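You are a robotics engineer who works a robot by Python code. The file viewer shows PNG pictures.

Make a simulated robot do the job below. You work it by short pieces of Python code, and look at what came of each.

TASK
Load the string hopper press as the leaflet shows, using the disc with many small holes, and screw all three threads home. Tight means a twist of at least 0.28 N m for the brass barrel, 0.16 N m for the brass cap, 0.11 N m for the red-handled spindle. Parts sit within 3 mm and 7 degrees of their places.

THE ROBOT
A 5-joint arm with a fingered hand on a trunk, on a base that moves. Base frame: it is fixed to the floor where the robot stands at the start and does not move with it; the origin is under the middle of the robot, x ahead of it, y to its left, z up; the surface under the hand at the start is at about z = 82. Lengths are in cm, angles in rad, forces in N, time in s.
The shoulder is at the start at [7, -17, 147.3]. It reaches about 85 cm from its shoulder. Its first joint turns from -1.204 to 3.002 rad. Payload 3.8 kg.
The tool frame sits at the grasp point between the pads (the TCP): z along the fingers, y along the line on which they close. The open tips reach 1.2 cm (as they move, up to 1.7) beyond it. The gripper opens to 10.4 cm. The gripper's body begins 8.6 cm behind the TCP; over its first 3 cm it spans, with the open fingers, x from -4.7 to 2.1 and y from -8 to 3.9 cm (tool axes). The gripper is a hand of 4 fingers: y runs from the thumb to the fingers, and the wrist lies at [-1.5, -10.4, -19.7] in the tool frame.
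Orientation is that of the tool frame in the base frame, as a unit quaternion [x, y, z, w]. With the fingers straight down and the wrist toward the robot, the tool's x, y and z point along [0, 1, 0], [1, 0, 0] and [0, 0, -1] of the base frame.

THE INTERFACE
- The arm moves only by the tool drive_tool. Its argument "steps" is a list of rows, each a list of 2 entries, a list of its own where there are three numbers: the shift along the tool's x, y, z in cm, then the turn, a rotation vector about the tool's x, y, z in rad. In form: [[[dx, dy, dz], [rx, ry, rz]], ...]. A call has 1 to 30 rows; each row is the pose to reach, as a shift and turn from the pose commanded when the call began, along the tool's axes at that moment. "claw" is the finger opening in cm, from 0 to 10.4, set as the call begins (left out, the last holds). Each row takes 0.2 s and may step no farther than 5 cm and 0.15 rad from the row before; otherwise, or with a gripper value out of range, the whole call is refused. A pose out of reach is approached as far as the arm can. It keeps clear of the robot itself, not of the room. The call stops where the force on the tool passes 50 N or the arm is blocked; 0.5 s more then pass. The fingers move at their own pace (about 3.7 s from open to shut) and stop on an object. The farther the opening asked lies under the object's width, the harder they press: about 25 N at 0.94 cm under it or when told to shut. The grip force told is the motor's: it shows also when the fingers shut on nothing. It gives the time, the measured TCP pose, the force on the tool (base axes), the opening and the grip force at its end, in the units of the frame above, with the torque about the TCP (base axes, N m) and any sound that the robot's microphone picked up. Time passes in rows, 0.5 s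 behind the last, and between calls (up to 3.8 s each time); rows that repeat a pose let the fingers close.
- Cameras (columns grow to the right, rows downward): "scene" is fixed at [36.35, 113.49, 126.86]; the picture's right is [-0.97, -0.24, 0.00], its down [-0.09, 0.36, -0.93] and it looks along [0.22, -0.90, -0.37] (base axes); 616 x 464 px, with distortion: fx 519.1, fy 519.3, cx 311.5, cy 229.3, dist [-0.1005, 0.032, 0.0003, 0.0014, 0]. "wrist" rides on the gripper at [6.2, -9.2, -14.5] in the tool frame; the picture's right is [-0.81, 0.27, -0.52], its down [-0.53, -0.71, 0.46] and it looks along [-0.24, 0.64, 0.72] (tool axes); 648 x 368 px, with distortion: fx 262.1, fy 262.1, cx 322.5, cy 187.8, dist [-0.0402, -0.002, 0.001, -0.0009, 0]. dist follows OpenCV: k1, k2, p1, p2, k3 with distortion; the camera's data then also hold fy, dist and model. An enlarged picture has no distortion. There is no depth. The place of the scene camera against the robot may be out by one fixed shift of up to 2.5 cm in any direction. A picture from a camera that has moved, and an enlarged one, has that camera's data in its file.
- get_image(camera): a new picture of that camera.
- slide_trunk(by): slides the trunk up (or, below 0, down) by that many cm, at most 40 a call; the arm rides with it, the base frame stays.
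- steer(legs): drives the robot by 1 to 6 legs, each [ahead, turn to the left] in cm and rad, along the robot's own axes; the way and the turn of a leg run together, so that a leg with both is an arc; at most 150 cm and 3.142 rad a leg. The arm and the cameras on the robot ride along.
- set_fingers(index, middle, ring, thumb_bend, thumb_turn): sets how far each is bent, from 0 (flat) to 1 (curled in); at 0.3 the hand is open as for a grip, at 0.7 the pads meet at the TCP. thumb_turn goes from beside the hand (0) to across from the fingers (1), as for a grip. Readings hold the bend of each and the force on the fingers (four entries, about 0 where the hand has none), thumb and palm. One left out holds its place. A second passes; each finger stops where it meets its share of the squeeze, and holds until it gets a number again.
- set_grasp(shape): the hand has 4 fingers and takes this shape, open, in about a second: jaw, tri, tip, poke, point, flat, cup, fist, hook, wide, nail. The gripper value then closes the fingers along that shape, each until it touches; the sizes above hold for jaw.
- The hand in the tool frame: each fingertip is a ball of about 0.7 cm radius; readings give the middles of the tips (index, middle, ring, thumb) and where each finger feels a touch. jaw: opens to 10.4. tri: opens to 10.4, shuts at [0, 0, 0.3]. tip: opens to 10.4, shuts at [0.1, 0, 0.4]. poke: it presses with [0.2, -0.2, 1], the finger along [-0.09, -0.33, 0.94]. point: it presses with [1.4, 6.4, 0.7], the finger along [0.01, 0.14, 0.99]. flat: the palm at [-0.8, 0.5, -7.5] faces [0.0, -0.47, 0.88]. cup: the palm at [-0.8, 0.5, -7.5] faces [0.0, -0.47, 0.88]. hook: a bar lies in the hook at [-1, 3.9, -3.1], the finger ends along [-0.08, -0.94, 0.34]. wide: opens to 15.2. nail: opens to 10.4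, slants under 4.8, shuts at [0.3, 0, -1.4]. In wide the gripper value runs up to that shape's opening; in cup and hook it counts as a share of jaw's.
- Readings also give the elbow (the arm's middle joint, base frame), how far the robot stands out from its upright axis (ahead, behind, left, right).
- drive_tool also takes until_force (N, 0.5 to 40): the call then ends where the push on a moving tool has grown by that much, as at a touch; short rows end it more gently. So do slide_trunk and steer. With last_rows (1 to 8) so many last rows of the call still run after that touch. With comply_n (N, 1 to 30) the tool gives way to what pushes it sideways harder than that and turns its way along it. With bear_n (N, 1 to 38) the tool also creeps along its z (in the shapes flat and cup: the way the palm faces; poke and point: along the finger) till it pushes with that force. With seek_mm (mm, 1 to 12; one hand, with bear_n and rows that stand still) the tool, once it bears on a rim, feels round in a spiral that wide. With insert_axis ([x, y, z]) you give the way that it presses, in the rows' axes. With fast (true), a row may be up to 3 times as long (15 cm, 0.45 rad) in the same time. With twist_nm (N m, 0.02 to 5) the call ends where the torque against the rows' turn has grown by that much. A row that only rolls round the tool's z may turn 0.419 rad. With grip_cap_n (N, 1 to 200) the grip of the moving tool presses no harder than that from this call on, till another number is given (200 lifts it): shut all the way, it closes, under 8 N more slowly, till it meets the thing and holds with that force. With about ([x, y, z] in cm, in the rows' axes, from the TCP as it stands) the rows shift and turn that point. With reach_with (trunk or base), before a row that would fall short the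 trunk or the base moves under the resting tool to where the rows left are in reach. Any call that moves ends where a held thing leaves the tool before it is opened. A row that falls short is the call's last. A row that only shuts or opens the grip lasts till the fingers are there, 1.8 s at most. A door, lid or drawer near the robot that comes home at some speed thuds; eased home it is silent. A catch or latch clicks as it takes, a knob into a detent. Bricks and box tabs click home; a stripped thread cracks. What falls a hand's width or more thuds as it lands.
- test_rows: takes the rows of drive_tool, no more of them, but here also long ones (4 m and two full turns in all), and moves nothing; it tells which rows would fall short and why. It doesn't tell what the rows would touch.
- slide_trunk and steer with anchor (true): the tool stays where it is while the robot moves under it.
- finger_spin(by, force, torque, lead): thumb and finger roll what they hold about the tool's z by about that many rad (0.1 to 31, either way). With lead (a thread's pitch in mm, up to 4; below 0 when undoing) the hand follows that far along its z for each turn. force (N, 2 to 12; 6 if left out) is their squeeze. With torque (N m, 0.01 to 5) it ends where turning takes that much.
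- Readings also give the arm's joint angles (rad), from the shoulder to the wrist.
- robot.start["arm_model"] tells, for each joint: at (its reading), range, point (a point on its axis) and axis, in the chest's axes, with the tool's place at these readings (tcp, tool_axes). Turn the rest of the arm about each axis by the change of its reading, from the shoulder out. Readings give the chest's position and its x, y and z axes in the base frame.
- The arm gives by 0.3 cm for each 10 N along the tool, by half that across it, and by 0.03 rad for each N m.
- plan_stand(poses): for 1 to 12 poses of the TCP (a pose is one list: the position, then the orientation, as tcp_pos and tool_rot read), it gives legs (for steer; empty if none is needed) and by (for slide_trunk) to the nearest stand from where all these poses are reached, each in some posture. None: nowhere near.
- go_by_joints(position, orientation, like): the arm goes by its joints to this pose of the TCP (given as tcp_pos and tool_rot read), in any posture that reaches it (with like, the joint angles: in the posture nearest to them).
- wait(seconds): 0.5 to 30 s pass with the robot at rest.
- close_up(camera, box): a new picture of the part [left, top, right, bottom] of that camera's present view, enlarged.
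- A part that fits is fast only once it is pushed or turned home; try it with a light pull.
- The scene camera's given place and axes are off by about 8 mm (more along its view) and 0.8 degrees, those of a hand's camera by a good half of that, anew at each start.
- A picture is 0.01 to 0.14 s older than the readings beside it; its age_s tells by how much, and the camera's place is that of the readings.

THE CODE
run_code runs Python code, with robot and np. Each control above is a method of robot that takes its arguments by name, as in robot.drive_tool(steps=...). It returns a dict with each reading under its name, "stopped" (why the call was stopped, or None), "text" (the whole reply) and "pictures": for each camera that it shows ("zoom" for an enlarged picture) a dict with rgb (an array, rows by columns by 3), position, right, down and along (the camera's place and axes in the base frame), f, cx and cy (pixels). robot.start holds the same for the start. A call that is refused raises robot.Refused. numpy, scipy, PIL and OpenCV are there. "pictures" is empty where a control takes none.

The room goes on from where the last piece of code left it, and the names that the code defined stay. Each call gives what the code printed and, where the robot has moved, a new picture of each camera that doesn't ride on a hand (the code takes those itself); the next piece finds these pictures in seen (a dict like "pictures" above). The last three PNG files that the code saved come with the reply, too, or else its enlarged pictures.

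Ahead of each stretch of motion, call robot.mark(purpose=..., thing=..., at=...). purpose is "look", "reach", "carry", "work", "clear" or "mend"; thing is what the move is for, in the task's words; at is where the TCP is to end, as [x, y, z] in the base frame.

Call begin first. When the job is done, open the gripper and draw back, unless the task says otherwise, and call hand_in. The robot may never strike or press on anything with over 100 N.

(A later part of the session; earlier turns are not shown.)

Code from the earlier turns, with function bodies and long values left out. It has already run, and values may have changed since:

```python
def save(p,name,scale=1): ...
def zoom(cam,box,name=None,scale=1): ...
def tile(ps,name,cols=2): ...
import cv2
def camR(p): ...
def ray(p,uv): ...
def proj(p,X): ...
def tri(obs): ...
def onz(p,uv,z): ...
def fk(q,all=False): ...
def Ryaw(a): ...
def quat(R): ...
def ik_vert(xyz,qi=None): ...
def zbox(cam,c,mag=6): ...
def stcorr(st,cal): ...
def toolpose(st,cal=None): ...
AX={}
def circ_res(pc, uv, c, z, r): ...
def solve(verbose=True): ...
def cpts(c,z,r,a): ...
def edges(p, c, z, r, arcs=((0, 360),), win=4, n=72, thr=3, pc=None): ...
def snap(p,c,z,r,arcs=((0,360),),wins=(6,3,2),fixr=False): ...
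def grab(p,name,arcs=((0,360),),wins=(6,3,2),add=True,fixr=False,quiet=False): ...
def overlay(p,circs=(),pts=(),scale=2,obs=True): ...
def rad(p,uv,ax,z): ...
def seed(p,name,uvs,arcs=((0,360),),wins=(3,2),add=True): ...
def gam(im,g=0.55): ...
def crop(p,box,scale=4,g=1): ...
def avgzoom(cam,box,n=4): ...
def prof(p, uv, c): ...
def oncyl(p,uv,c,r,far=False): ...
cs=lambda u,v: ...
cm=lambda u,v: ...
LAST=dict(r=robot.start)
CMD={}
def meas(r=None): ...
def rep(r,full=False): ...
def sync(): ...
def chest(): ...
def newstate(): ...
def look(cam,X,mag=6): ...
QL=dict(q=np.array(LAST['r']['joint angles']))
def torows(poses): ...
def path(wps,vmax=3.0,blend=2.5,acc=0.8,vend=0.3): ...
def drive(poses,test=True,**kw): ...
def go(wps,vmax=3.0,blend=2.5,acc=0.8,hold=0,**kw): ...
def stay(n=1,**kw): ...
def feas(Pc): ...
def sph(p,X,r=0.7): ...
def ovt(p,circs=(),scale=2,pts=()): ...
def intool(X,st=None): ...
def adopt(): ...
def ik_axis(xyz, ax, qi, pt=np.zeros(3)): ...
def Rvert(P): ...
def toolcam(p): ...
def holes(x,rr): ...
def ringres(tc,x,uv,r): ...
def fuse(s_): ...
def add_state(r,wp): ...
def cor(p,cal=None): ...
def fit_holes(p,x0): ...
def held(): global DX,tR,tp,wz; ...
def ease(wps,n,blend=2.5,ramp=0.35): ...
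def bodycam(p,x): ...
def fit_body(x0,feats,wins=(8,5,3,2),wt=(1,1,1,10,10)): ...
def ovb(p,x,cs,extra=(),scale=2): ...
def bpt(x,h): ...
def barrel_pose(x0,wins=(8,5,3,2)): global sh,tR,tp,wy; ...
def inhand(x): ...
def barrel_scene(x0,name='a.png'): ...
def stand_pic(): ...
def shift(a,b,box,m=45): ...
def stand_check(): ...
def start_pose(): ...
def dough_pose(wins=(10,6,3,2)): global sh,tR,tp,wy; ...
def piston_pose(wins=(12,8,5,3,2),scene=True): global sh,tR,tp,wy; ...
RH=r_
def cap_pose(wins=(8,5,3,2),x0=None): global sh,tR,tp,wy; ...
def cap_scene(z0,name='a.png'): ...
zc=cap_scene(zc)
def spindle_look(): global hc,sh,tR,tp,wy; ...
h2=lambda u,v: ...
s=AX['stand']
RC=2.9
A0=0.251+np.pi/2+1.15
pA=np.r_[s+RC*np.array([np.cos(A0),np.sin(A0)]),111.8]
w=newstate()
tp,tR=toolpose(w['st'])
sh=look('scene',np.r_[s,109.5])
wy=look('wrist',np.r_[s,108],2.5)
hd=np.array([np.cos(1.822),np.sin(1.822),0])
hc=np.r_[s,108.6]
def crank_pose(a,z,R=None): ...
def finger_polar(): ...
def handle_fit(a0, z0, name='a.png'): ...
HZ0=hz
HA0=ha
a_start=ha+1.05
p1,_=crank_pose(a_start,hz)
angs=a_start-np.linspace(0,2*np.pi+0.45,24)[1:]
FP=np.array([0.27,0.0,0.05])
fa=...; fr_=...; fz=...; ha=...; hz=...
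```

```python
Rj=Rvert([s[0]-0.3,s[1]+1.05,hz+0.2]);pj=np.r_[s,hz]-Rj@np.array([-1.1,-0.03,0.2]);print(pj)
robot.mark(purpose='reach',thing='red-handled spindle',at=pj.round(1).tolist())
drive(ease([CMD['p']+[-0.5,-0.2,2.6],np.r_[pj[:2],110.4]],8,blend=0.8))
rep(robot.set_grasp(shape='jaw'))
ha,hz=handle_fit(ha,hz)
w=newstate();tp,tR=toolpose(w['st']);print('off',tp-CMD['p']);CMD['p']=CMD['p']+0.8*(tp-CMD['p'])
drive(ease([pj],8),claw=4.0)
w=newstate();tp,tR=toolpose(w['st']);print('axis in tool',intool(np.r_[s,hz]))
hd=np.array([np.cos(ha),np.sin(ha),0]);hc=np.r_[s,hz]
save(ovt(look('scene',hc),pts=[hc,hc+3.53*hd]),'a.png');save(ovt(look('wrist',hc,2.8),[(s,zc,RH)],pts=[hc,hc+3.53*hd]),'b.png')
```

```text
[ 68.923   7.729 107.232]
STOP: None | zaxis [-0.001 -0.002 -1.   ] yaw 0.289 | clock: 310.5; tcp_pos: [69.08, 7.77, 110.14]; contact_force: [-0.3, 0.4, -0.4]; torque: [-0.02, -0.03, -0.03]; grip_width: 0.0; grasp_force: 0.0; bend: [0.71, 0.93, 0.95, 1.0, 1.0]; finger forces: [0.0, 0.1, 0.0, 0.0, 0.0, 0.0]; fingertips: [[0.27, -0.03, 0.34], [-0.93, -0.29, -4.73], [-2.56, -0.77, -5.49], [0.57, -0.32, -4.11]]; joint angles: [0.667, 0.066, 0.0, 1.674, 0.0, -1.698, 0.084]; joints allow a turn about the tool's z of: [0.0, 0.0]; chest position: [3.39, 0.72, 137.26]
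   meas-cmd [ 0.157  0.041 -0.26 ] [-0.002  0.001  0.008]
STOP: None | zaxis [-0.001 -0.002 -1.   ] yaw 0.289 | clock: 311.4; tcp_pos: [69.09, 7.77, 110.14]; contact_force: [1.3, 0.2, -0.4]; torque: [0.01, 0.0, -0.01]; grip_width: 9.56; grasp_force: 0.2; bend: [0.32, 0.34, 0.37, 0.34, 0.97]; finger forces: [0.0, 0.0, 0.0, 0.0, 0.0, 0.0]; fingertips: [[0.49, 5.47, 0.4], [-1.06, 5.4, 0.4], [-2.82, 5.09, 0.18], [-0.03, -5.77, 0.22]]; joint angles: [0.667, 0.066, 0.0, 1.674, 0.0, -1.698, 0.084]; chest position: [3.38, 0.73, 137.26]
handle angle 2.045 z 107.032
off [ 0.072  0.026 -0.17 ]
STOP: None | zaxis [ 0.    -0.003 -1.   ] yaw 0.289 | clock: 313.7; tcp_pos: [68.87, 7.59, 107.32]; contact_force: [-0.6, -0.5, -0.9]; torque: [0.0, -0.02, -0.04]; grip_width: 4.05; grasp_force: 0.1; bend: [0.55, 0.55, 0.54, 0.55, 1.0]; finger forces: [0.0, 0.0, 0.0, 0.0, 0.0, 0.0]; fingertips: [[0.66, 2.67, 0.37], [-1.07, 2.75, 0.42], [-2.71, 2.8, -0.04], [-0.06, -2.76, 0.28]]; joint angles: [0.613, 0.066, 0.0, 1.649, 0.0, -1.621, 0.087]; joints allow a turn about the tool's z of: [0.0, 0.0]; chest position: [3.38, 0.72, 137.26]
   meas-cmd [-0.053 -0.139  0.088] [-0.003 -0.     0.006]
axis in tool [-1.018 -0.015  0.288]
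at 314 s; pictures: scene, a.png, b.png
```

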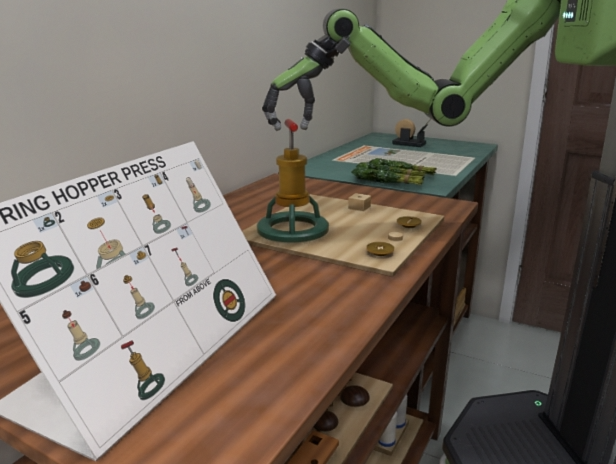

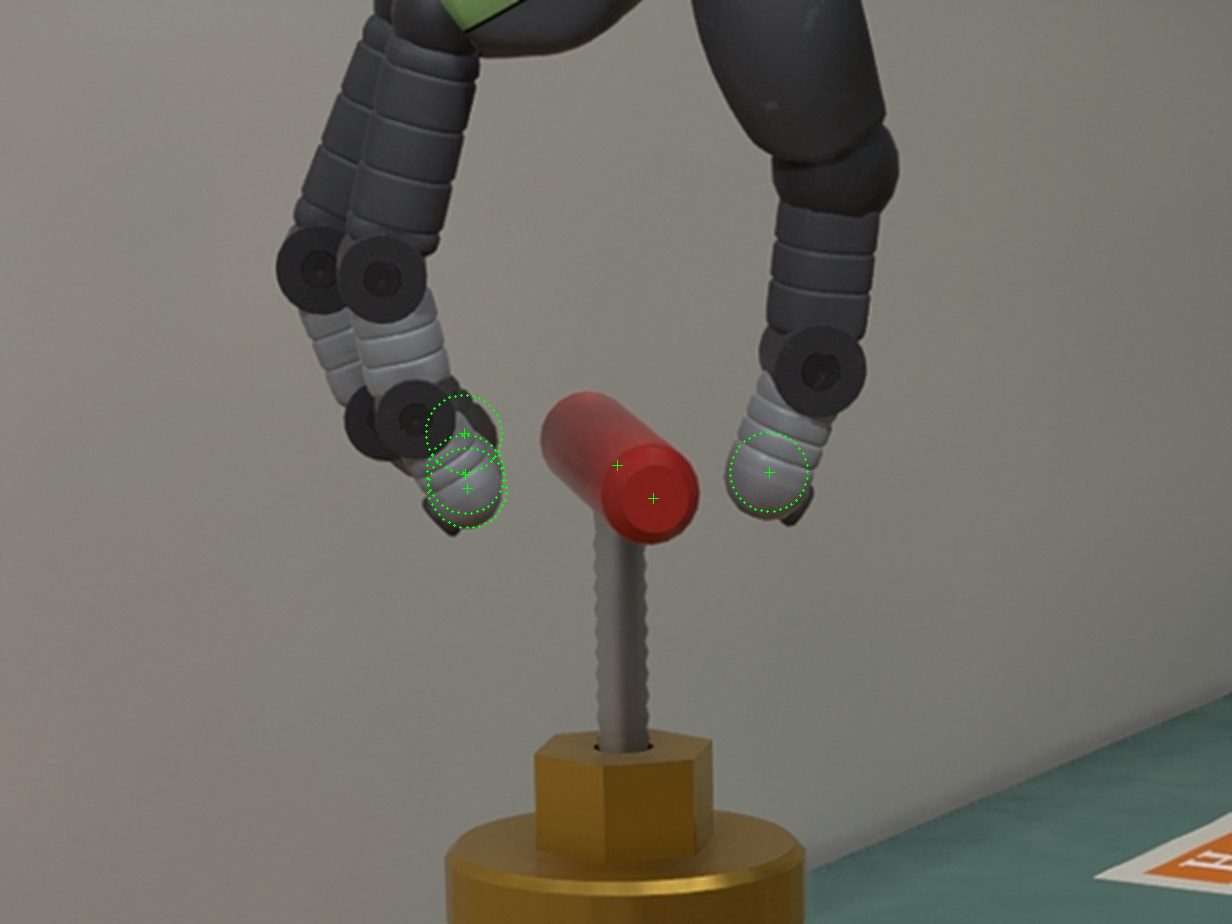

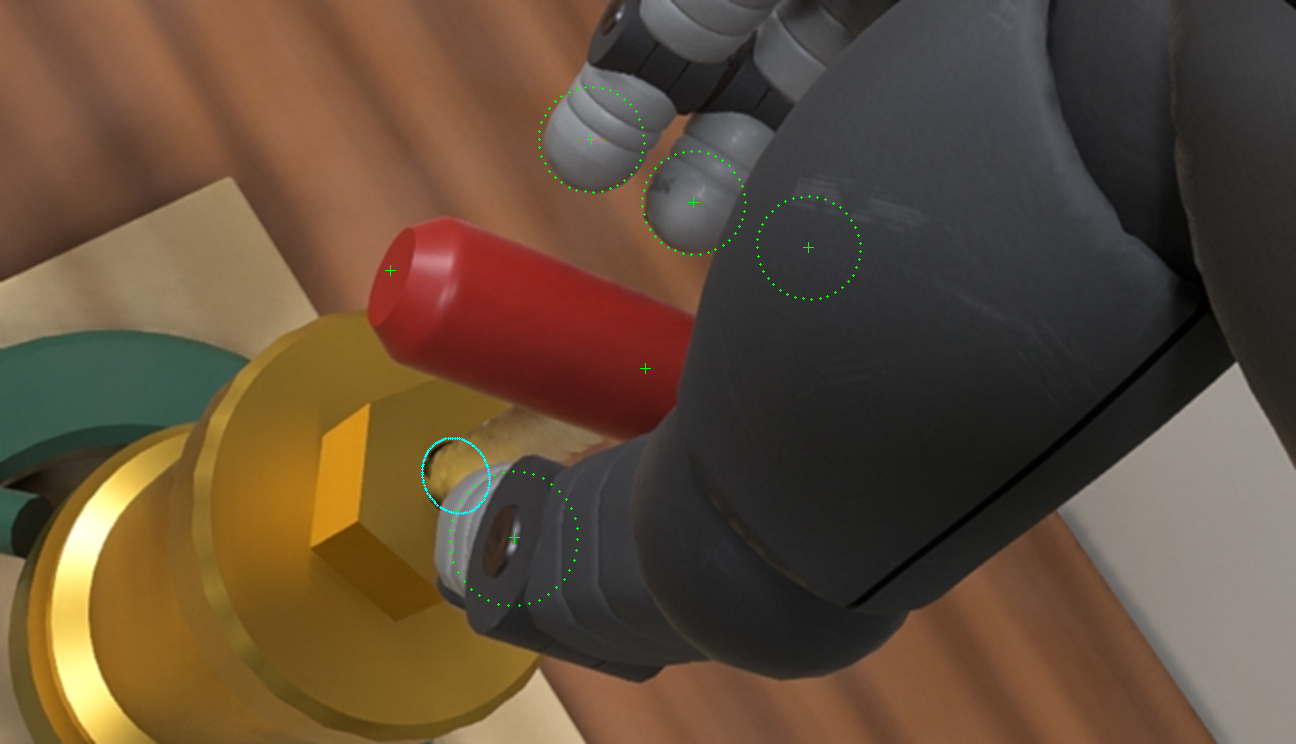

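```python
def twist(r):
    d=(np.array(r['tcp_pos'])[:2]-s)/100;F=r.get('mean force',r['contact_force']);F=r['contact_force']
    t=r['torque'][2]+d[0]*F[1]-d[1]*F[0];print('TWIST about spindle',round(t,3));return t
robot.mark(purpose='work',thing='red-handled spindle',at=pj.round(1).tolist())
p=CMD['p']+[0,0.05,-0.12]
r=drive([(p,CMD['R'])]*6,claw=0,grip_cap_n=9,test=False);twist(r)
ha,hz=handle_fit(ha,hz);stand_check()
```

```text
STOP: None | zaxis [ 0.    -0.003 -1.   ] yaw 0.294 | clock: 315.3; tcp_pos: [68.92, 7.8, 107.1]; contact_force: [2.3, 0.0, -0.2]; mean force: [0.34, 0.09, 0.24]; torque: [-0.02, 0.02, 0.06]; grip_width: 1.51; grasp_force: 2.7; bend: [0.67, 0.64, 0.62, 0.61, 1.0]; finger forces: [1.4, 0.1, 0.4, 0.0, 0.1, 0.1]; fingertips: [[0.62, 0.98, 0.34], [-1.03, 1.57, 0.37], [-2.68, 1.7, 0.09], [0.02, -2.0, 0.33]]; touch: [[0.53, 0.52, 0.29], None, [-2.75, 1.07, 0.22], None]; joint angles: [0.613, 0.065, 0.0, 1.648, 0.0, -1.616, 0.087]; joints allow a turn about the tool's z of: [0.0, 0.0]; chest position: [3.39, 0.74, 137.26]
   meas-cmd [-0.003  0.021 -0.012] [-0.003 -0.     0.01 ]
TWIST about spindle 0.034
handle angle 2.057 z 107.008
leg (0, 0, 0.96) ring (1, 0, 0.96)
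at 315 s; pictures: scene, a.png
```

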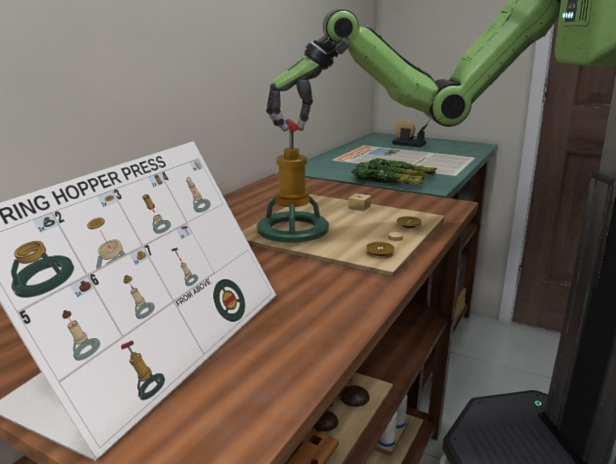

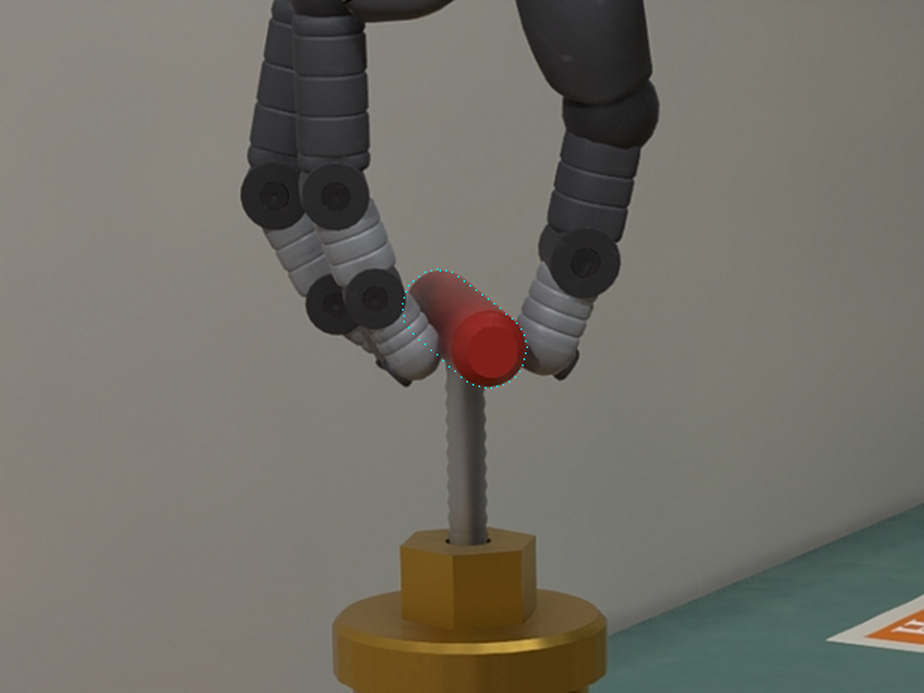

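```python
r=rep(robot.wait(seconds=0.8));twist(r)
ha,hz=handle_fit(ha,hz);stand_check()
```

```text
STOP: None | zaxis [-0.001 -0.002 -1.   ] yaw 0.294 | clock: 316.1; tcp_pos: [68.9, 7.72, 107.31]; contact_force: [1.2, 0.4, -0.2]; mean force: [0.7, 0.32, 0.0]; torque: [-0.03, -0.02, 0.07]; grip_width: 1.42; grasp_force: 8.8; bend: [0.69, 0.66, 0.63, 0.62, 1.0]; finger forces: [4.5, 2.5, 1.1, 0.0, 7.3, 0.1]; fingertips: [[0.61, 0.86, 0.43], [-1.11, 1.27, 0.38], [-2.69, 1.7, 0.0], [0.06, -1.79, 0.28]]; touch: [[0.45, 0.44, 0.29], [-1.17, 0.85, 0.39], [-2.81, 1.11, 0.04], [0.06, -1.13, 0.14]]; joint angles: [0.611, 0.065, 0.0, 1.648, 0.0, -1.616, 0.086]; chest position: [3.4, 0.74, 137.26]
TWIST about spindle 0.056
handle angle 2.057 z 107.008
leg (0, 0, 0.96) ring (1, 0, 0.96)
at 316 s; pictures: scene, a.png
```

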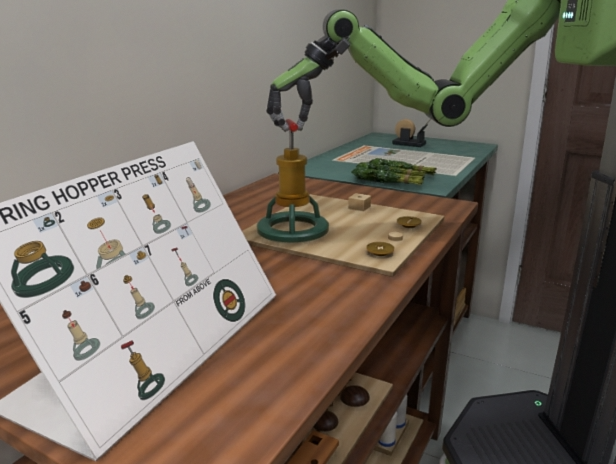

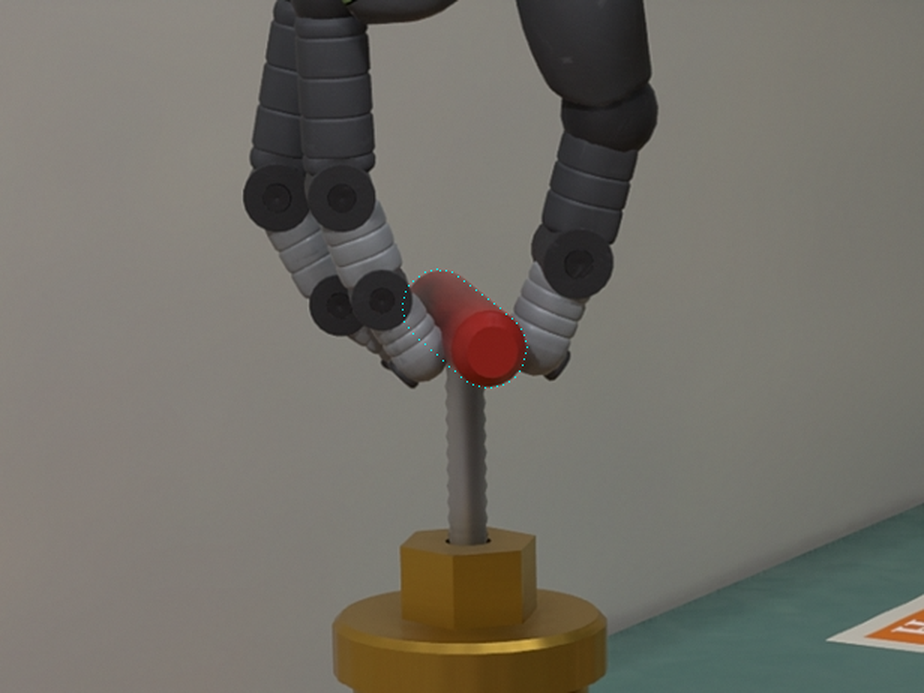

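```python
r=rep(robot.set_fingers(index=0.55,middle=0.73,ring=0.75,thumb_bend=0.72));twist(r)
ha,hz=handle_fit(ha,hz);stand_check()
```

```text
STOP: None | zaxis [-0.003 -0.    -1.   ] yaw 0.297 | clock: 316.9; tcp_pos: [68.99, 7.82, 107.29]; contact_force: [2.4, -0.1, 0.0]; mean force: [1.54, 0.58, -0.06]; torque: [0.02, 0.04, 0.1]; grip_width: 2.0; grasp_force: 4.2; bend: [0.64, 0.67, 0.64, 0.67, 1.0]; finger forces: [0.0, 2.9, 2.4, 0.0, 3.1, 0.0]; fingertips: [[0.5, 1.53, 0.38], [-1.1, 1.17, 0.28], [-2.84, 1.47, 0.0], [-0.07, -1.88, 0.47]]; touch: [None, [-1.13, 0.71, 0.3], [-2.82, 0.98, 0.09], [-0.03, -1.3, 0.34]]; joint angles: [0.613, 0.063, 0.0, 1.644, 0.0, -1.616, 0.086]; chest position: [3.42, 0.51, 137.38]
TWIST about spindle 0.072
handle angle 2.057 z 107.009
leg (0, 0, 0.96) ring (1, 0, 0.96)
at 317 s; pictures: scene, a.png
```

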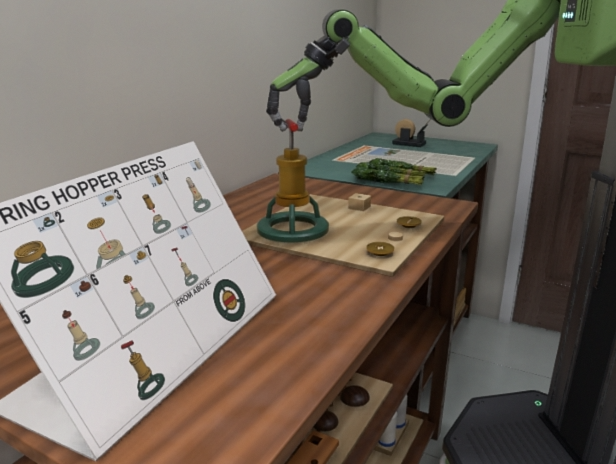

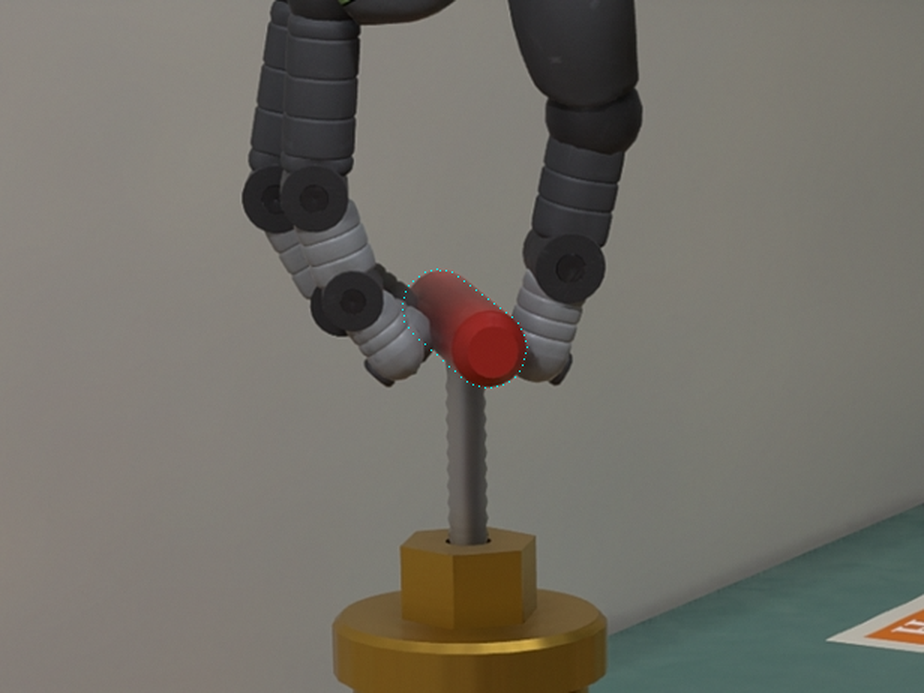

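```python
r=rep(robot.set_fingers(ring=0.8,thumb_bend=0.8));twist(r)
ha,hz=handle_fit(ha,hz);stand_check()
```

```text
STOP: None | zaxis [ 0.    -0.003 -1.   ] yaw 0.299 | clock: 317.9; tcp_pos: [68.94, 7.78, 107.27]; contact_force: [0.9, -0.8, 0.3]; mean force: [1.26, -0.44, -0.02]; torque: [0.0, -0.02, 0.16]; grip_width: 2.78; grasp_force: 7.4; bend: [0.56, 0.66, 0.64, 0.66, 1.0]; finger forces: [0.0, 3.9, 3.5, 0.1, 7.2, 0.0]; fingertips: [[0.48, 2.54, 0.28], [-1.05, 1.34, 0.43], [-2.84, 1.47, 0.0], [-0.11, -1.74, 0.35]]; touch: [None, [-1.21, 0.81, 0.27], [-2.88, 1.01, -0.09], [0.03, -1.27, 0.37]]; joint angles: [0.611, 0.065, 0.0, 1.648, 0.0, -1.616, 0.084]; chest position: [3.4, 0.5, 137.38]
TWIST about spindle 0.152
handle angle 2.026 z 107.027
leg (0, 0, 0.96) ring (1, 0, 0.96)
at 318 s; pictures: scene, a.png
```

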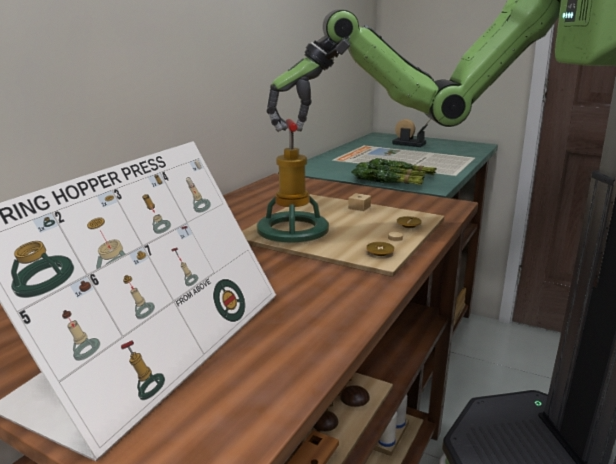

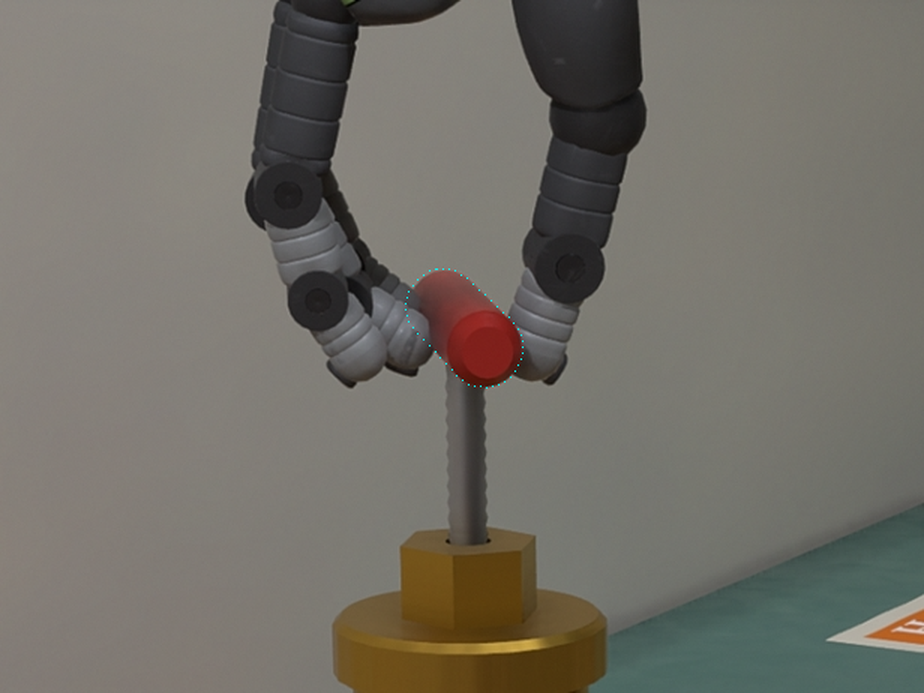

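```python
for k in range(2):
    r=rep(robot.wait(seconds=0.5));twist(r)
    ha,hz=handle_fit(ha,hz)
stand_check()
```

```text
STOP: None | zaxis [-0.001 -0.002 -1.   ] yaw 0.294 | clock: 318.4; tcp_pos: [68.94, 7.78, 107.27]; contact_force: [0.8, -0.5, 0.2]; mean force: [0.28, -0.99, -0.08]; torque: [0.03, -0.03, 0.13]; grip_width: 2.9; grasp_force: 7.2; bend: [0.55, 0.66, 0.64, 0.66, 1.0]; finger forces: [0.1, 3.8, 3.4, 0.0, 7.2, 0.0]; fingertips: [[0.48, 2.61, 0.41], [-1.05, 1.34, 0.43], [-2.84, 1.47, 0.0], [-0.11, -1.74, 0.35]]; touch: [None, [-1.23, 0.76, 0.27], [-2.85, 1.03, 0.04], [0.05, -1.23, 0.33]]; joint angles: [0.611, 0.065, 0.0, 1.648, 0.0, -1.616, 0.084]; chest position: [3.4, 0.5, 137.38]
TWIST about spindle 0.122
handle angle 2.026 z 107.027
STOP: None | zaxis [-0.001 -0.002 -1.   ] yaw 0.294 | clock: 318.9; tcp_pos: [68.94, 7.78, 107.27]; contact_force: [0.5, -0.4, -0.1]; mean force: [1.24, -1.37, -0.21]; torque: [0.02, 0.0, 0.15]; grip_width: 2.9; grasp_force: 7.7; bend: [0.55, 0.66, 0.64, 0.66, 1.0]; finger forces: [0.0, 3.8, 3.4, 0.1, 7.2, 0.0]; fingertips: [[0.48, 2.61, 0.41], [-1.05, 1.34, 0.43], [-2.84, 1.47, 0.0], [-0.11, -1.74, 0.35]]; touch: [None, [-1.19, 0.81, 0.3], [-2.95, 1.01, 0.02], [0.02, -1.18, 0.24]]; joint angles: [0.611, 0.065, 0.0, 1.648, 0.0, -1.616, 0.084]; chest position: [3.4, 0.49, 137.38]
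TWIST about spindle 0.145
handle angle 2.02 z 106.996
leg (0, 0, 0.96) ring (1, 0, 0.96)
at 319 s; pictures: scene, a.png
```

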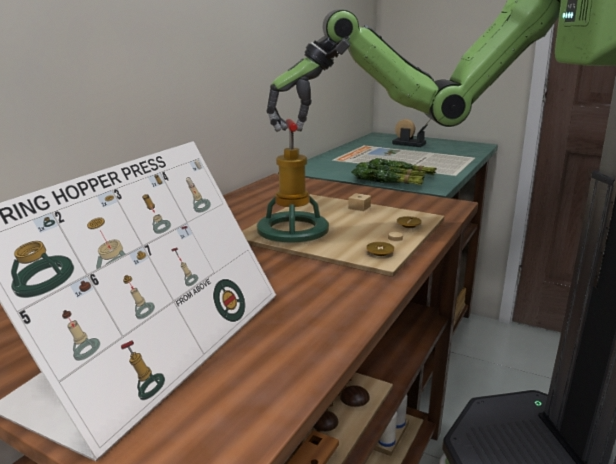

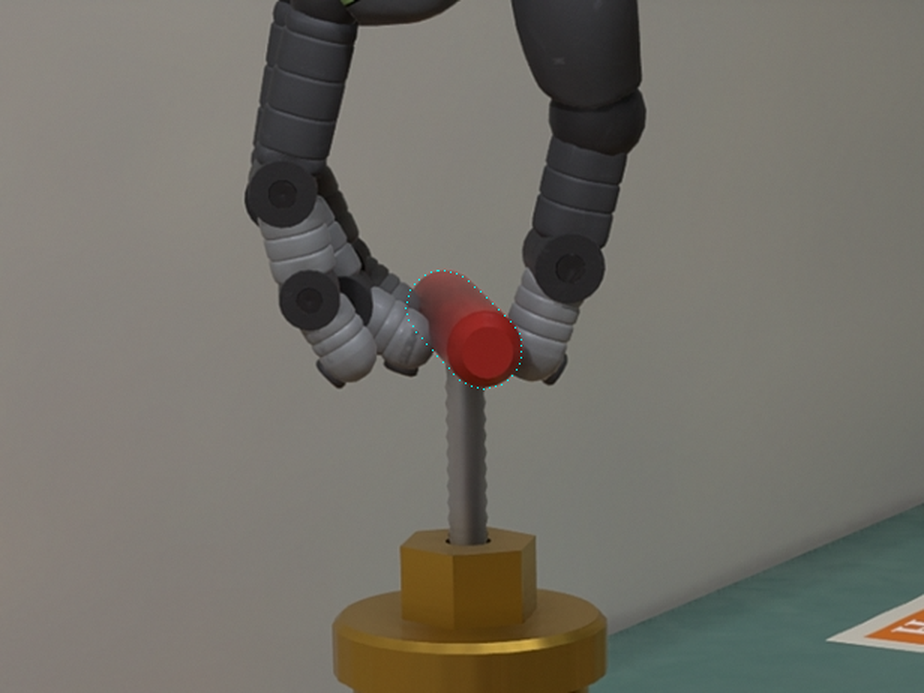

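```python
r=stay(1,grip_cap_n=11.5);t=twist(r)
if r['finger forces'][4]<8.3:
    r=rep(robot.set_fingers(ring=0.82,thumb_bend=0.82));twist(r)
ha,hz=handle_fit(ha,hz);stand_check()
```

```text
STOP: None | zaxis [-0.001 -0.002 -1.   ] yaw 0.294 | clock: 319.1; tcp_pos: [68.94, 7.78, 107.27]; contact_force: [0.5, -0.8, -0.4]; mean force: [0.46, -1.3, -0.06]; torque: [0.02, -0.03, 0.1]; grip_width: 2.9; grasp_force: 6.6; bend: [0.55, 0.66, 0.64, 0.66, 1.0]; finger forces: [0.0, 3.7, 3.5, 0.0, 7.3, 0.0]; fingertips: [[0.48, 2.61, 0.41], [-1.05, 1.34, 0.43], [-2.84, 1.47, 0.0], [-0.11, -1.74, 0.35]]; touch: [None, [-1.25, 0.79, 0.32], [-2.84, 1.02, 0.07], [-0.04, -1.22, 0.29]]; joint angles: [0.611, 0.065, 0.0, 1.648, 0.0, -1.616, 0.084]; joints allow a turn about the tool's z of: [0.0, 0.0]; chest position: [3.4, 0.49, 137.38]
   meas-cmd [0.017 0.001 0.158] [-0.002  0.001  0.01 ]
TWIST about spindle 0.097
STOP: None | zaxis [-0.001 -0.002 -1.   ] yaw 0.297 | clock: 320.0; tcp_pos: [68.89, 7.82, 107.12]; contact_force: [0.1, -1.9, -0.3]; mean force: [0.38, -1.36, 0.14]; torque: [0.02, 0.01, 0.13]; grip_width: 2.77; grasp_force: 9.4; bend: [0.55, 0.66, 0.65, 0.66, 1.0]; finger forces: [0.1, 4.4, 3.9, 0.0, 9.8, 0.0]; fingertips: [[0.48, 2.61, 0.41], [-1.05, 1.34, 0.43], [-2.88, 1.53, -0.05], [0.03, -1.6, 0.47]]; touch: [None, [-1.15, 0.8, 0.26], [-2.9, 1.07, 0.02], [0.0, -1.07, 0.35]]; joint angles: [0.611, 0.063, 0.0, 1.648, 0.0, -1.616, 0.084]; chest position: [3.39, 0.48, 137.38]
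TWIST about spindle 0.135
handle angle 1.983 z 106.995
leg (0, 0, 0.96) ring (1, 0, 0.96)
at 320 s; pictures: scene, a.png
```

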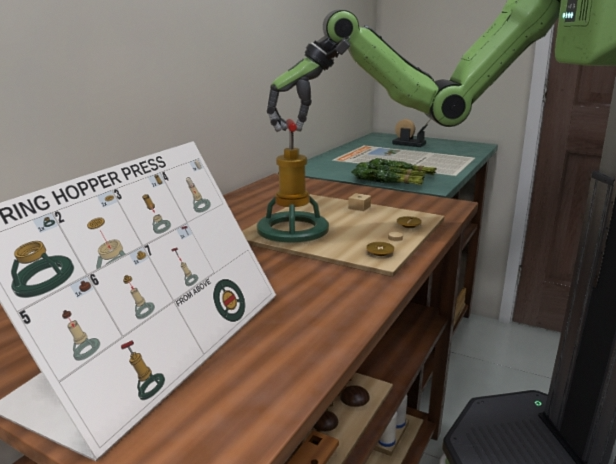

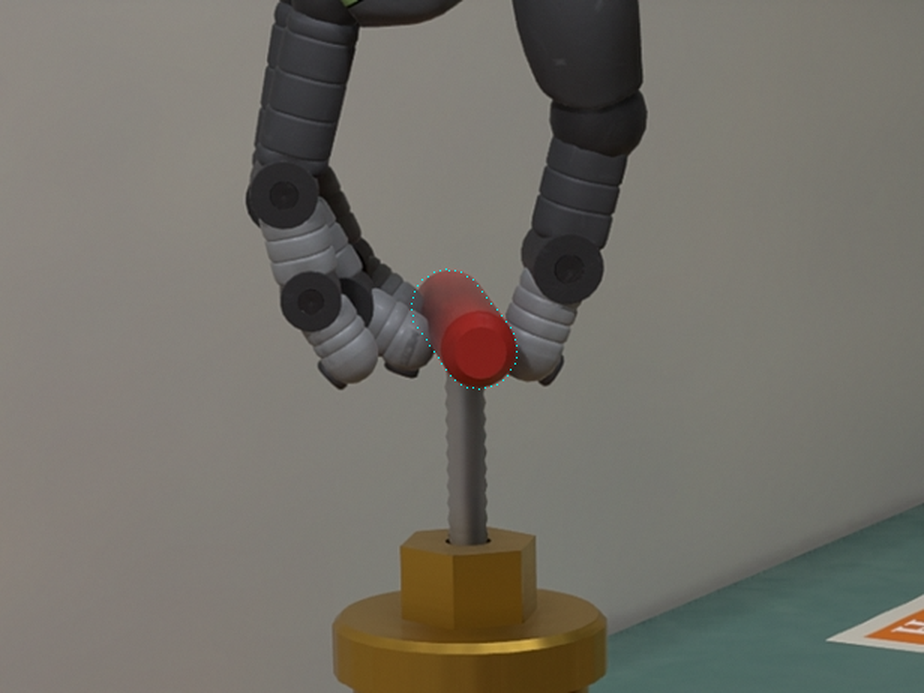

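```python
ts=[]
for k in range(3):
    r=robot.wait(seconds=0.5);LAST['r']=r;ts.append(twist(r));print(r['finger forces'],r['mean force'],[k for k in r if 'sound' in k or 'heard' in k])
print(np.mean(ts));ha,hz=handle_fit(ha,hz)
```

```text
TWIST about spindle 0.144
[0.0, 4.8, 3.9, 0.1, 9.7, 0.1] [-0.12, -1.43, 0.26] []
TWIST about spindle 0.141
[0.0, 4.5, 3.8, 0.0, 9.8, 0.0] [-0.24, -1.36, -0.14] []
TWIST about spindle 0.141
[0.0, 4.5, 3.8, 0.1, 9.9, 0.0] [0.04, -1.77, 0.12] []
0.1421700768252352
handle angle 1.983 z 107.013
at 322 s; pictures: scene, a.png
```

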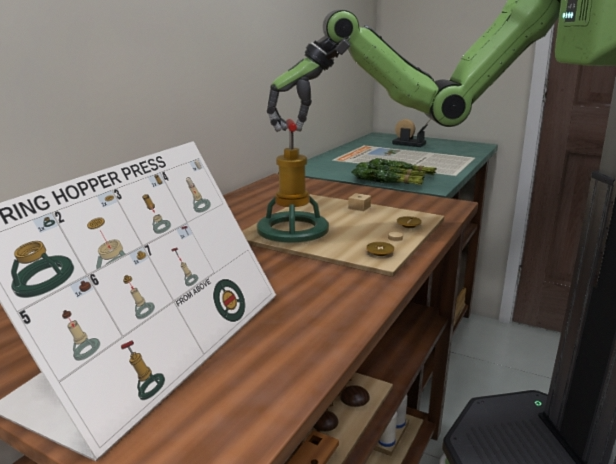

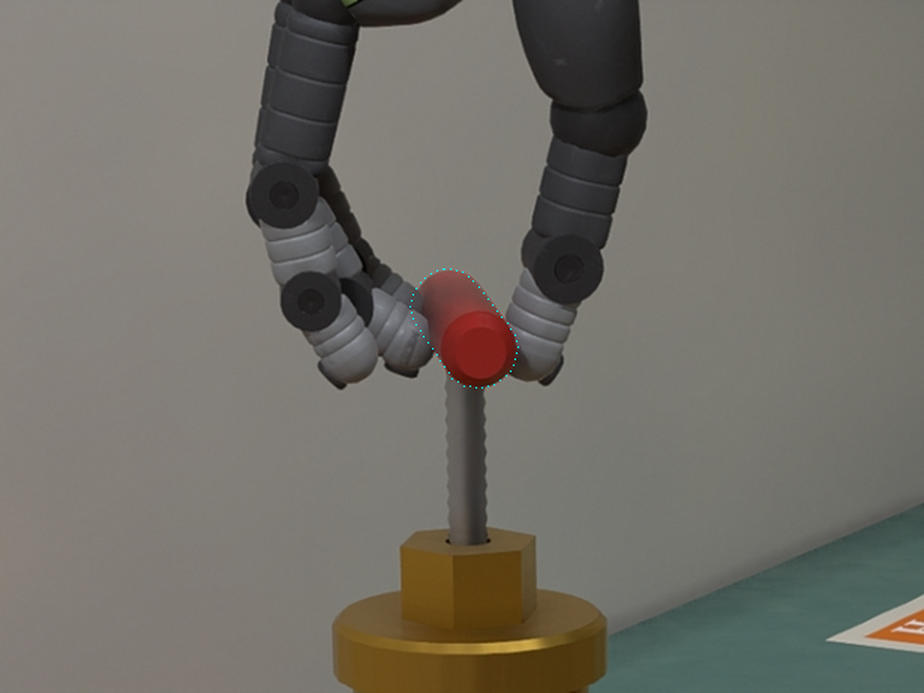

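```python
r=stay(1,grip_cap_n=15.5)
r=rep(robot.set_fingers(ring=0.85,thumb_bend=0.85));ts=[twist(r)]
ha,hz=handle_fit(ha,hz)
for k in range(2):
    r=rep(robot.wait(seconds=0.5));ts.append(twist(r))
print(np.mean(ts));ha,hz=handle_fit(ha,hz);stand_check()
```

```text
STOP: None | zaxis [ 0.002 -0.001 -1.   ] yaw 0.297 | clock: 321.8; tcp_pos: [68.89, 7.82, 107.12]; contact_force: [0.6, -1.1, -0.3]; mean force: [-0.15, -1.49, -0.06]; torque: [0.01, -0.03, 0.16]; grip_width: 2.77; grasp_force: 9.5; bend: [0.55, 0.66, 0.65, 0.66, 1.0]; finger forces: [0.0, 4.5, 3.9, 0.1, 9.9, 0.1]; fingertips: [[0.48, 2.61, 0.41], [-1.05, 1.34, 0.43], [-2.88, 1.53, -0.05], [0.03, -1.6, 0.47]]; touch: [None, [-1.19, 0.74, 0.31], [-2.98, 0.98, 0.01], [0.07, -1.1, 0.31]]; joint angles: [0.611, 0.063, 0.0, 1.648, 0.0, -1.614, 0.084]; joints allow a turn about the tool's z of: [0.0, 0.0]; chest position: [3.39, 0.48, 137.38]
   meas-cmd [-0.033  0.041  0.008] [-0.001 -0.002  0.013]
STOP: None | zaxis [-0.001 -0.002 -1.   ] yaw 0.297 | clock: 322.7; tcp_pos: [68.88, 7.78, 107.12]; contact_force: [-0.9, -2.8, -0.1]; mean force: [-0.55, -2.04, -0.05]; torque: [0.01, 0.01, 0.18]; grip_width: 2.65; grasp_force: 10.6; bend: [0.55, 0.66, 0.66, 0.66, 1.0]; finger forces: [0.1, 4.9, 4.8, 0.1, 11.7, 0.0]; fingertips: [[0.48, 2.61, 0.41], [-1.05, 1.34, 0.43], [-2.82, 1.43, -0.13], [0.06, -1.54, 0.37]]; touch: [None, [-1.21, 0.79, 0.29], [-2.77, 0.91, 0.02], [0.11, -0.97, 0.34]]; joint angles: [0.609, 0.063, 0.0, 1.648, 0.0, -1.616, 0.084]; chest position: [3.38, 0.47, 137.31]
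TWIST about spindle 0.199
handle angle 1.927 z 107.012
STOP: None | zaxis [ 0.002 -0.001 -1.   ] yaw 0.297 | clock: 323.2; tcp_pos: [68.88, 7.78, 107.12]; contact_force: [-1.0, -2.1, 0.5]; mean force: [-0.42, -3.07, -0.02]; torque: [-0.02, -0.03, 0.19]; grip_width: 2.65; grasp_force: 10.6; bend: [0.55, 0.66, 0.66, 0.66, 1.0]; finger forces: [0.1, 4.9, 4.8, 0.1, 11.6, 0.0]; fingertips: [[0.48, 2.61, 0.41], [-1.05, 1.34, 0.43], [-2.82, 1.43, -0.13], [0.06, -1.54, 0.37]]; touch: [None, [-1.2, 0.75, 0.27], [-2.82, 0.82, -0.05], [0.12, -0.96, 0.29]]; joint angles: [0.609, 0.063, 0.0, 1.648, 0.0, -1.616, 0.084]; chest position: [3.38, 0.47, 137.31]
TWIST about spindle 0.208
STOP: None | zaxis [ 0.002 -0.001 -1.   ] yaw 0.297 | clock: 323.7; tcp_pos: [68.88, 7.78, 107.12]; contact_force: [0.0, -2.7, -0.3]; mean force: [-0.45, -2.69, 0.27]; torque: [-0.03, -0.04, 0.2]; grip_width: 2.65; grasp_force: 10.9; bend: [0.55, 0.66, 0.66, 0.66, 1.0]; finger forces: [0.1, 4.9, 4.8, 0.0, 11.7, 0.1]; fingertips: [[0.48, 2.61, 0.41], [-1.05, 1.34, 0.43], [-2.82, 1.43, -0.13], [0.06, -1.54, 0.37]]; touch: [None, [-1.23, 0.75, 0.24], [-2.87, 0.9, -0.02], [0.08, -0.92, 0.35]]; joint angles: [0.609, 0.063, 0.0, 1.648, 0.0, -1.616, 0.084]; chest position: [3.38, 0.47, 137.31]
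TWIST about spindle 0.209
0.20523077412716526
handle angle 1.927 z 107.012
leg (0, 0, 0.96) ring (1, 0, 0.96)
at 324 s; pictures: scene, a.png
```

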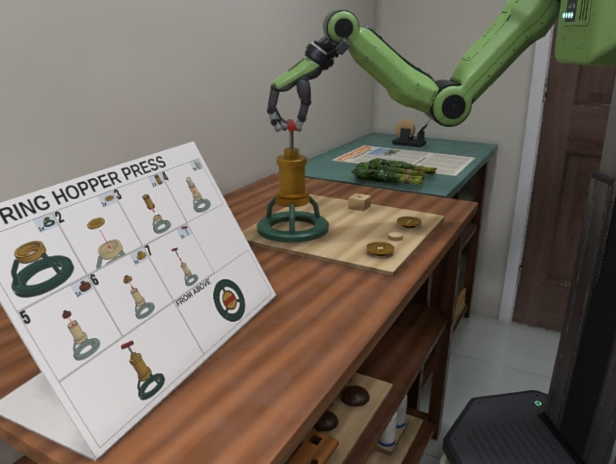

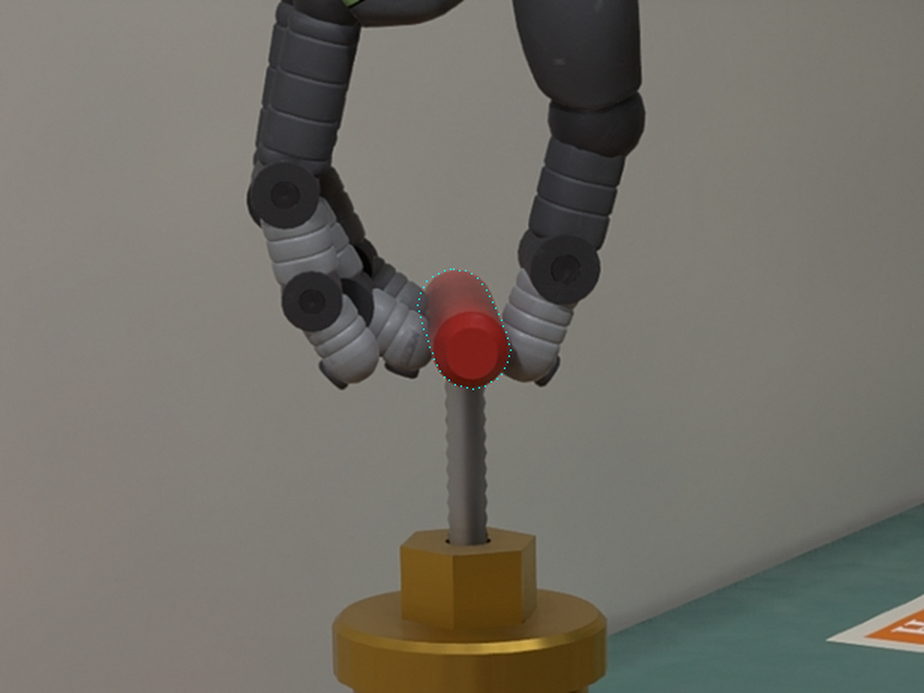

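```python
robot.mark(purpose='clear',thing='red-handled spindle',at=[54,0,112.5])
stay(1,claw=7.0)
go([CMD['p']+[-0.2,0,4.6],[54,0,111.5]],claw=10.4,blend=2.0,vmax=3,acc=0.6)
w=newstate()
ha,hz=handle_fit(ha,hz,'c.png');stand_check()
p=zoom('scene',[225,100,455,285]);save(p,'a.png',2)
p=zoom('scene',[340,200,440,275]);p['cam']='scene';p['st']=0
for n in('slot','star'):grab(p,n,add=False)
save(w,'b.png',2)
```

```text
STOP: None | zaxis [ 0.  0. -1.] yaw 0.289 | clock: 325.4; tcp_pos: [68.98, 7.76, 107.13]; contact_force: [0.3, -0.2, 0.2]; mean force: [-0.29, -0.8, -0.49]; torque: [-0.01, -0.03, 0.01]; grip_width: 7.06; grasp_force: 0.1; bend: [0.43, 0.43, 0.43, 0.43, 0.99]; finger forces: [0.0, 0.1, 0.0, 0.0, 0.0, 0.0]; fingertips: [[0.55, 4.38, 0.37], [-1.06, 4.21, 0.41], [-2.74, 4.29, -0.02], [-0.02, -4.34, 0.32]]; joint angles: [0.611, 0.066, 0.0, 1.648, 0.0, -1.618, 0.087]; joints allow a turn about the tool's z of: [0.0, 0.0]; chest position: [3.49, 0.59, 137.21]
   meas-cmd [ 0.057 -0.019  0.018] [0.    0.    0.006]
WARN ik [ 57.128   1.653 111.545] 0.33 [ 0.412  0.124  2.237 -2.007  0.188]
WARN ik [ 55.565   0.827 111.523] 0.94 [ 0.361  0.133  2.299 -2.007  0.203]
WARN ik [ 54.523   0.276 111.508] 1.32 [ 0.327  0.14   2.341 -2.007  0.214]
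WARN ik [ 54.    0.  111.5] 1.5 [ 0.309  0.144  2.362 -2.007  0.219]
would fall short: row 9, 10, 11 (row 9: joint 4 at its end (1 is at the shoulder); short by 1.9 cm and 0.017 rad; the last pose is in reach with the trunk moved by 5.0 cm; with reach_with the robot looks for a place from which the rows are in reach)
fingertips at the last pose, as now bent (base frame): [[58.1, 1.3, 111.2], [58.4, -0.4, 111.2], [58.8, -2.0, 111.7], [49.8, -0.9, 111.3]]
Traceback (most recent call last):
  File "code78", line 4, in <module>
    go([CMD['p']+[-0.2,0,4.6],[54,0,111.5]],claw=10.4,blend=2.0,vmax=3,acc=0.6)
    ~~^^^^^^^^^^^^^^^^^^^^^^^^^^^^^^^^^^^^^^^^^^^^^^^^^^^^^^^^^^^^^^^^^^^^^^^^^
  File "code16", line 35, in go
    return drive(poses+[poses[-1]]*hold,**kw)
  File "code16", line 27, in drive
    if 'would fall short' in t: print(t['text']);raise RuntimeError('short')
                                                 ^^^^^^^^^^^^^^^^^^^^^^^^^^^
RuntimeError: short
at 325 s; pictures: scene
```

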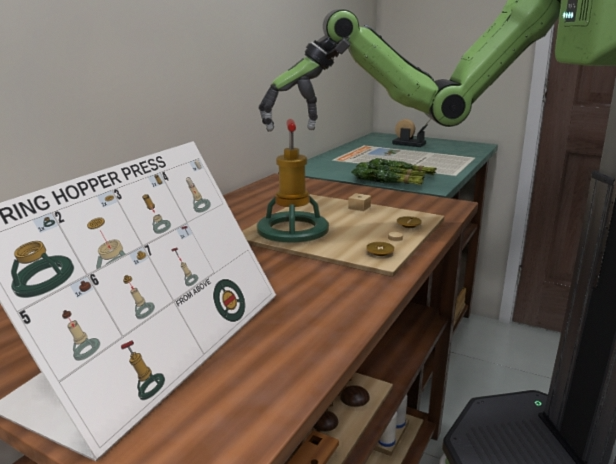

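```python
QL['q']=np.array(LAST['r']['joint angles'])
robot.mark(purpose='clear',thing='red-handled spindle',at=[53,-6,106])
go([CMD['p']+[-0.2,0,4.0],[63,-1,110.5],[53,-6,106]],claw=10.4,blend=2.0,vmax=3,acc=0.6)
w=newstate()
ha,hz=handle_fit(ha,hz,'c.png');stand_check()
p=zoom('scene',[225,100,455,285]);save(p,'a.png',2)
p=zoom('scene',[340,200,440,275]);p['cam']='scene';p['st']=0
for n in('slot','star'):grab(p,n,add=False)
save(w,'b.png',2)
```

```text
STOP: None | zaxis [ 0.003 -0.003 -1.   ] yaw -0.081 | clock: 328.5; tcp_pos: [53.15, -6.02, 106.36]; contact_force: [-0.2, 0.1, 0.3]; torque: [0.01, 0.05, 0.0]; grip_width: 9.85; grasp_force: 0.1; bend: [0.3, 0.3, 0.3, 0.34, 0.97]; finger forces: [0.0, 0.1, 0.0, 0.0, 0.0, 0.0]; fingertips: [[0.68, 5.9, 0.23], [-1.06, 5.92, 0.43], [-2.66, 6.02, 0.08], [0.09, -5.86, 0.17]]; joint angles: [0.133, 0.319, 0.0, 2.382, 0.0, -1.943, 0.532]; joints allow a turn about the tool's z of: [0.0, 0.0]; chest position: [3.48, 0.59, 137.21]
   meas-cmd [ 0.15 -0.02  0.36] [-0.003 -0.003  0.01 ]
handle angle 1.915 z 107.025
leg (0, 0, 0.97) ring (1, 0, 0.98)
slot scene 0 69 dc [-0.027  0.033] r 2.847 inl 1.0
star scene 0 72 dc [-0.027  0.032] r 2.848 inl 1.0
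at 328 s; pictures: scene, c.png, a.png, b.png
```

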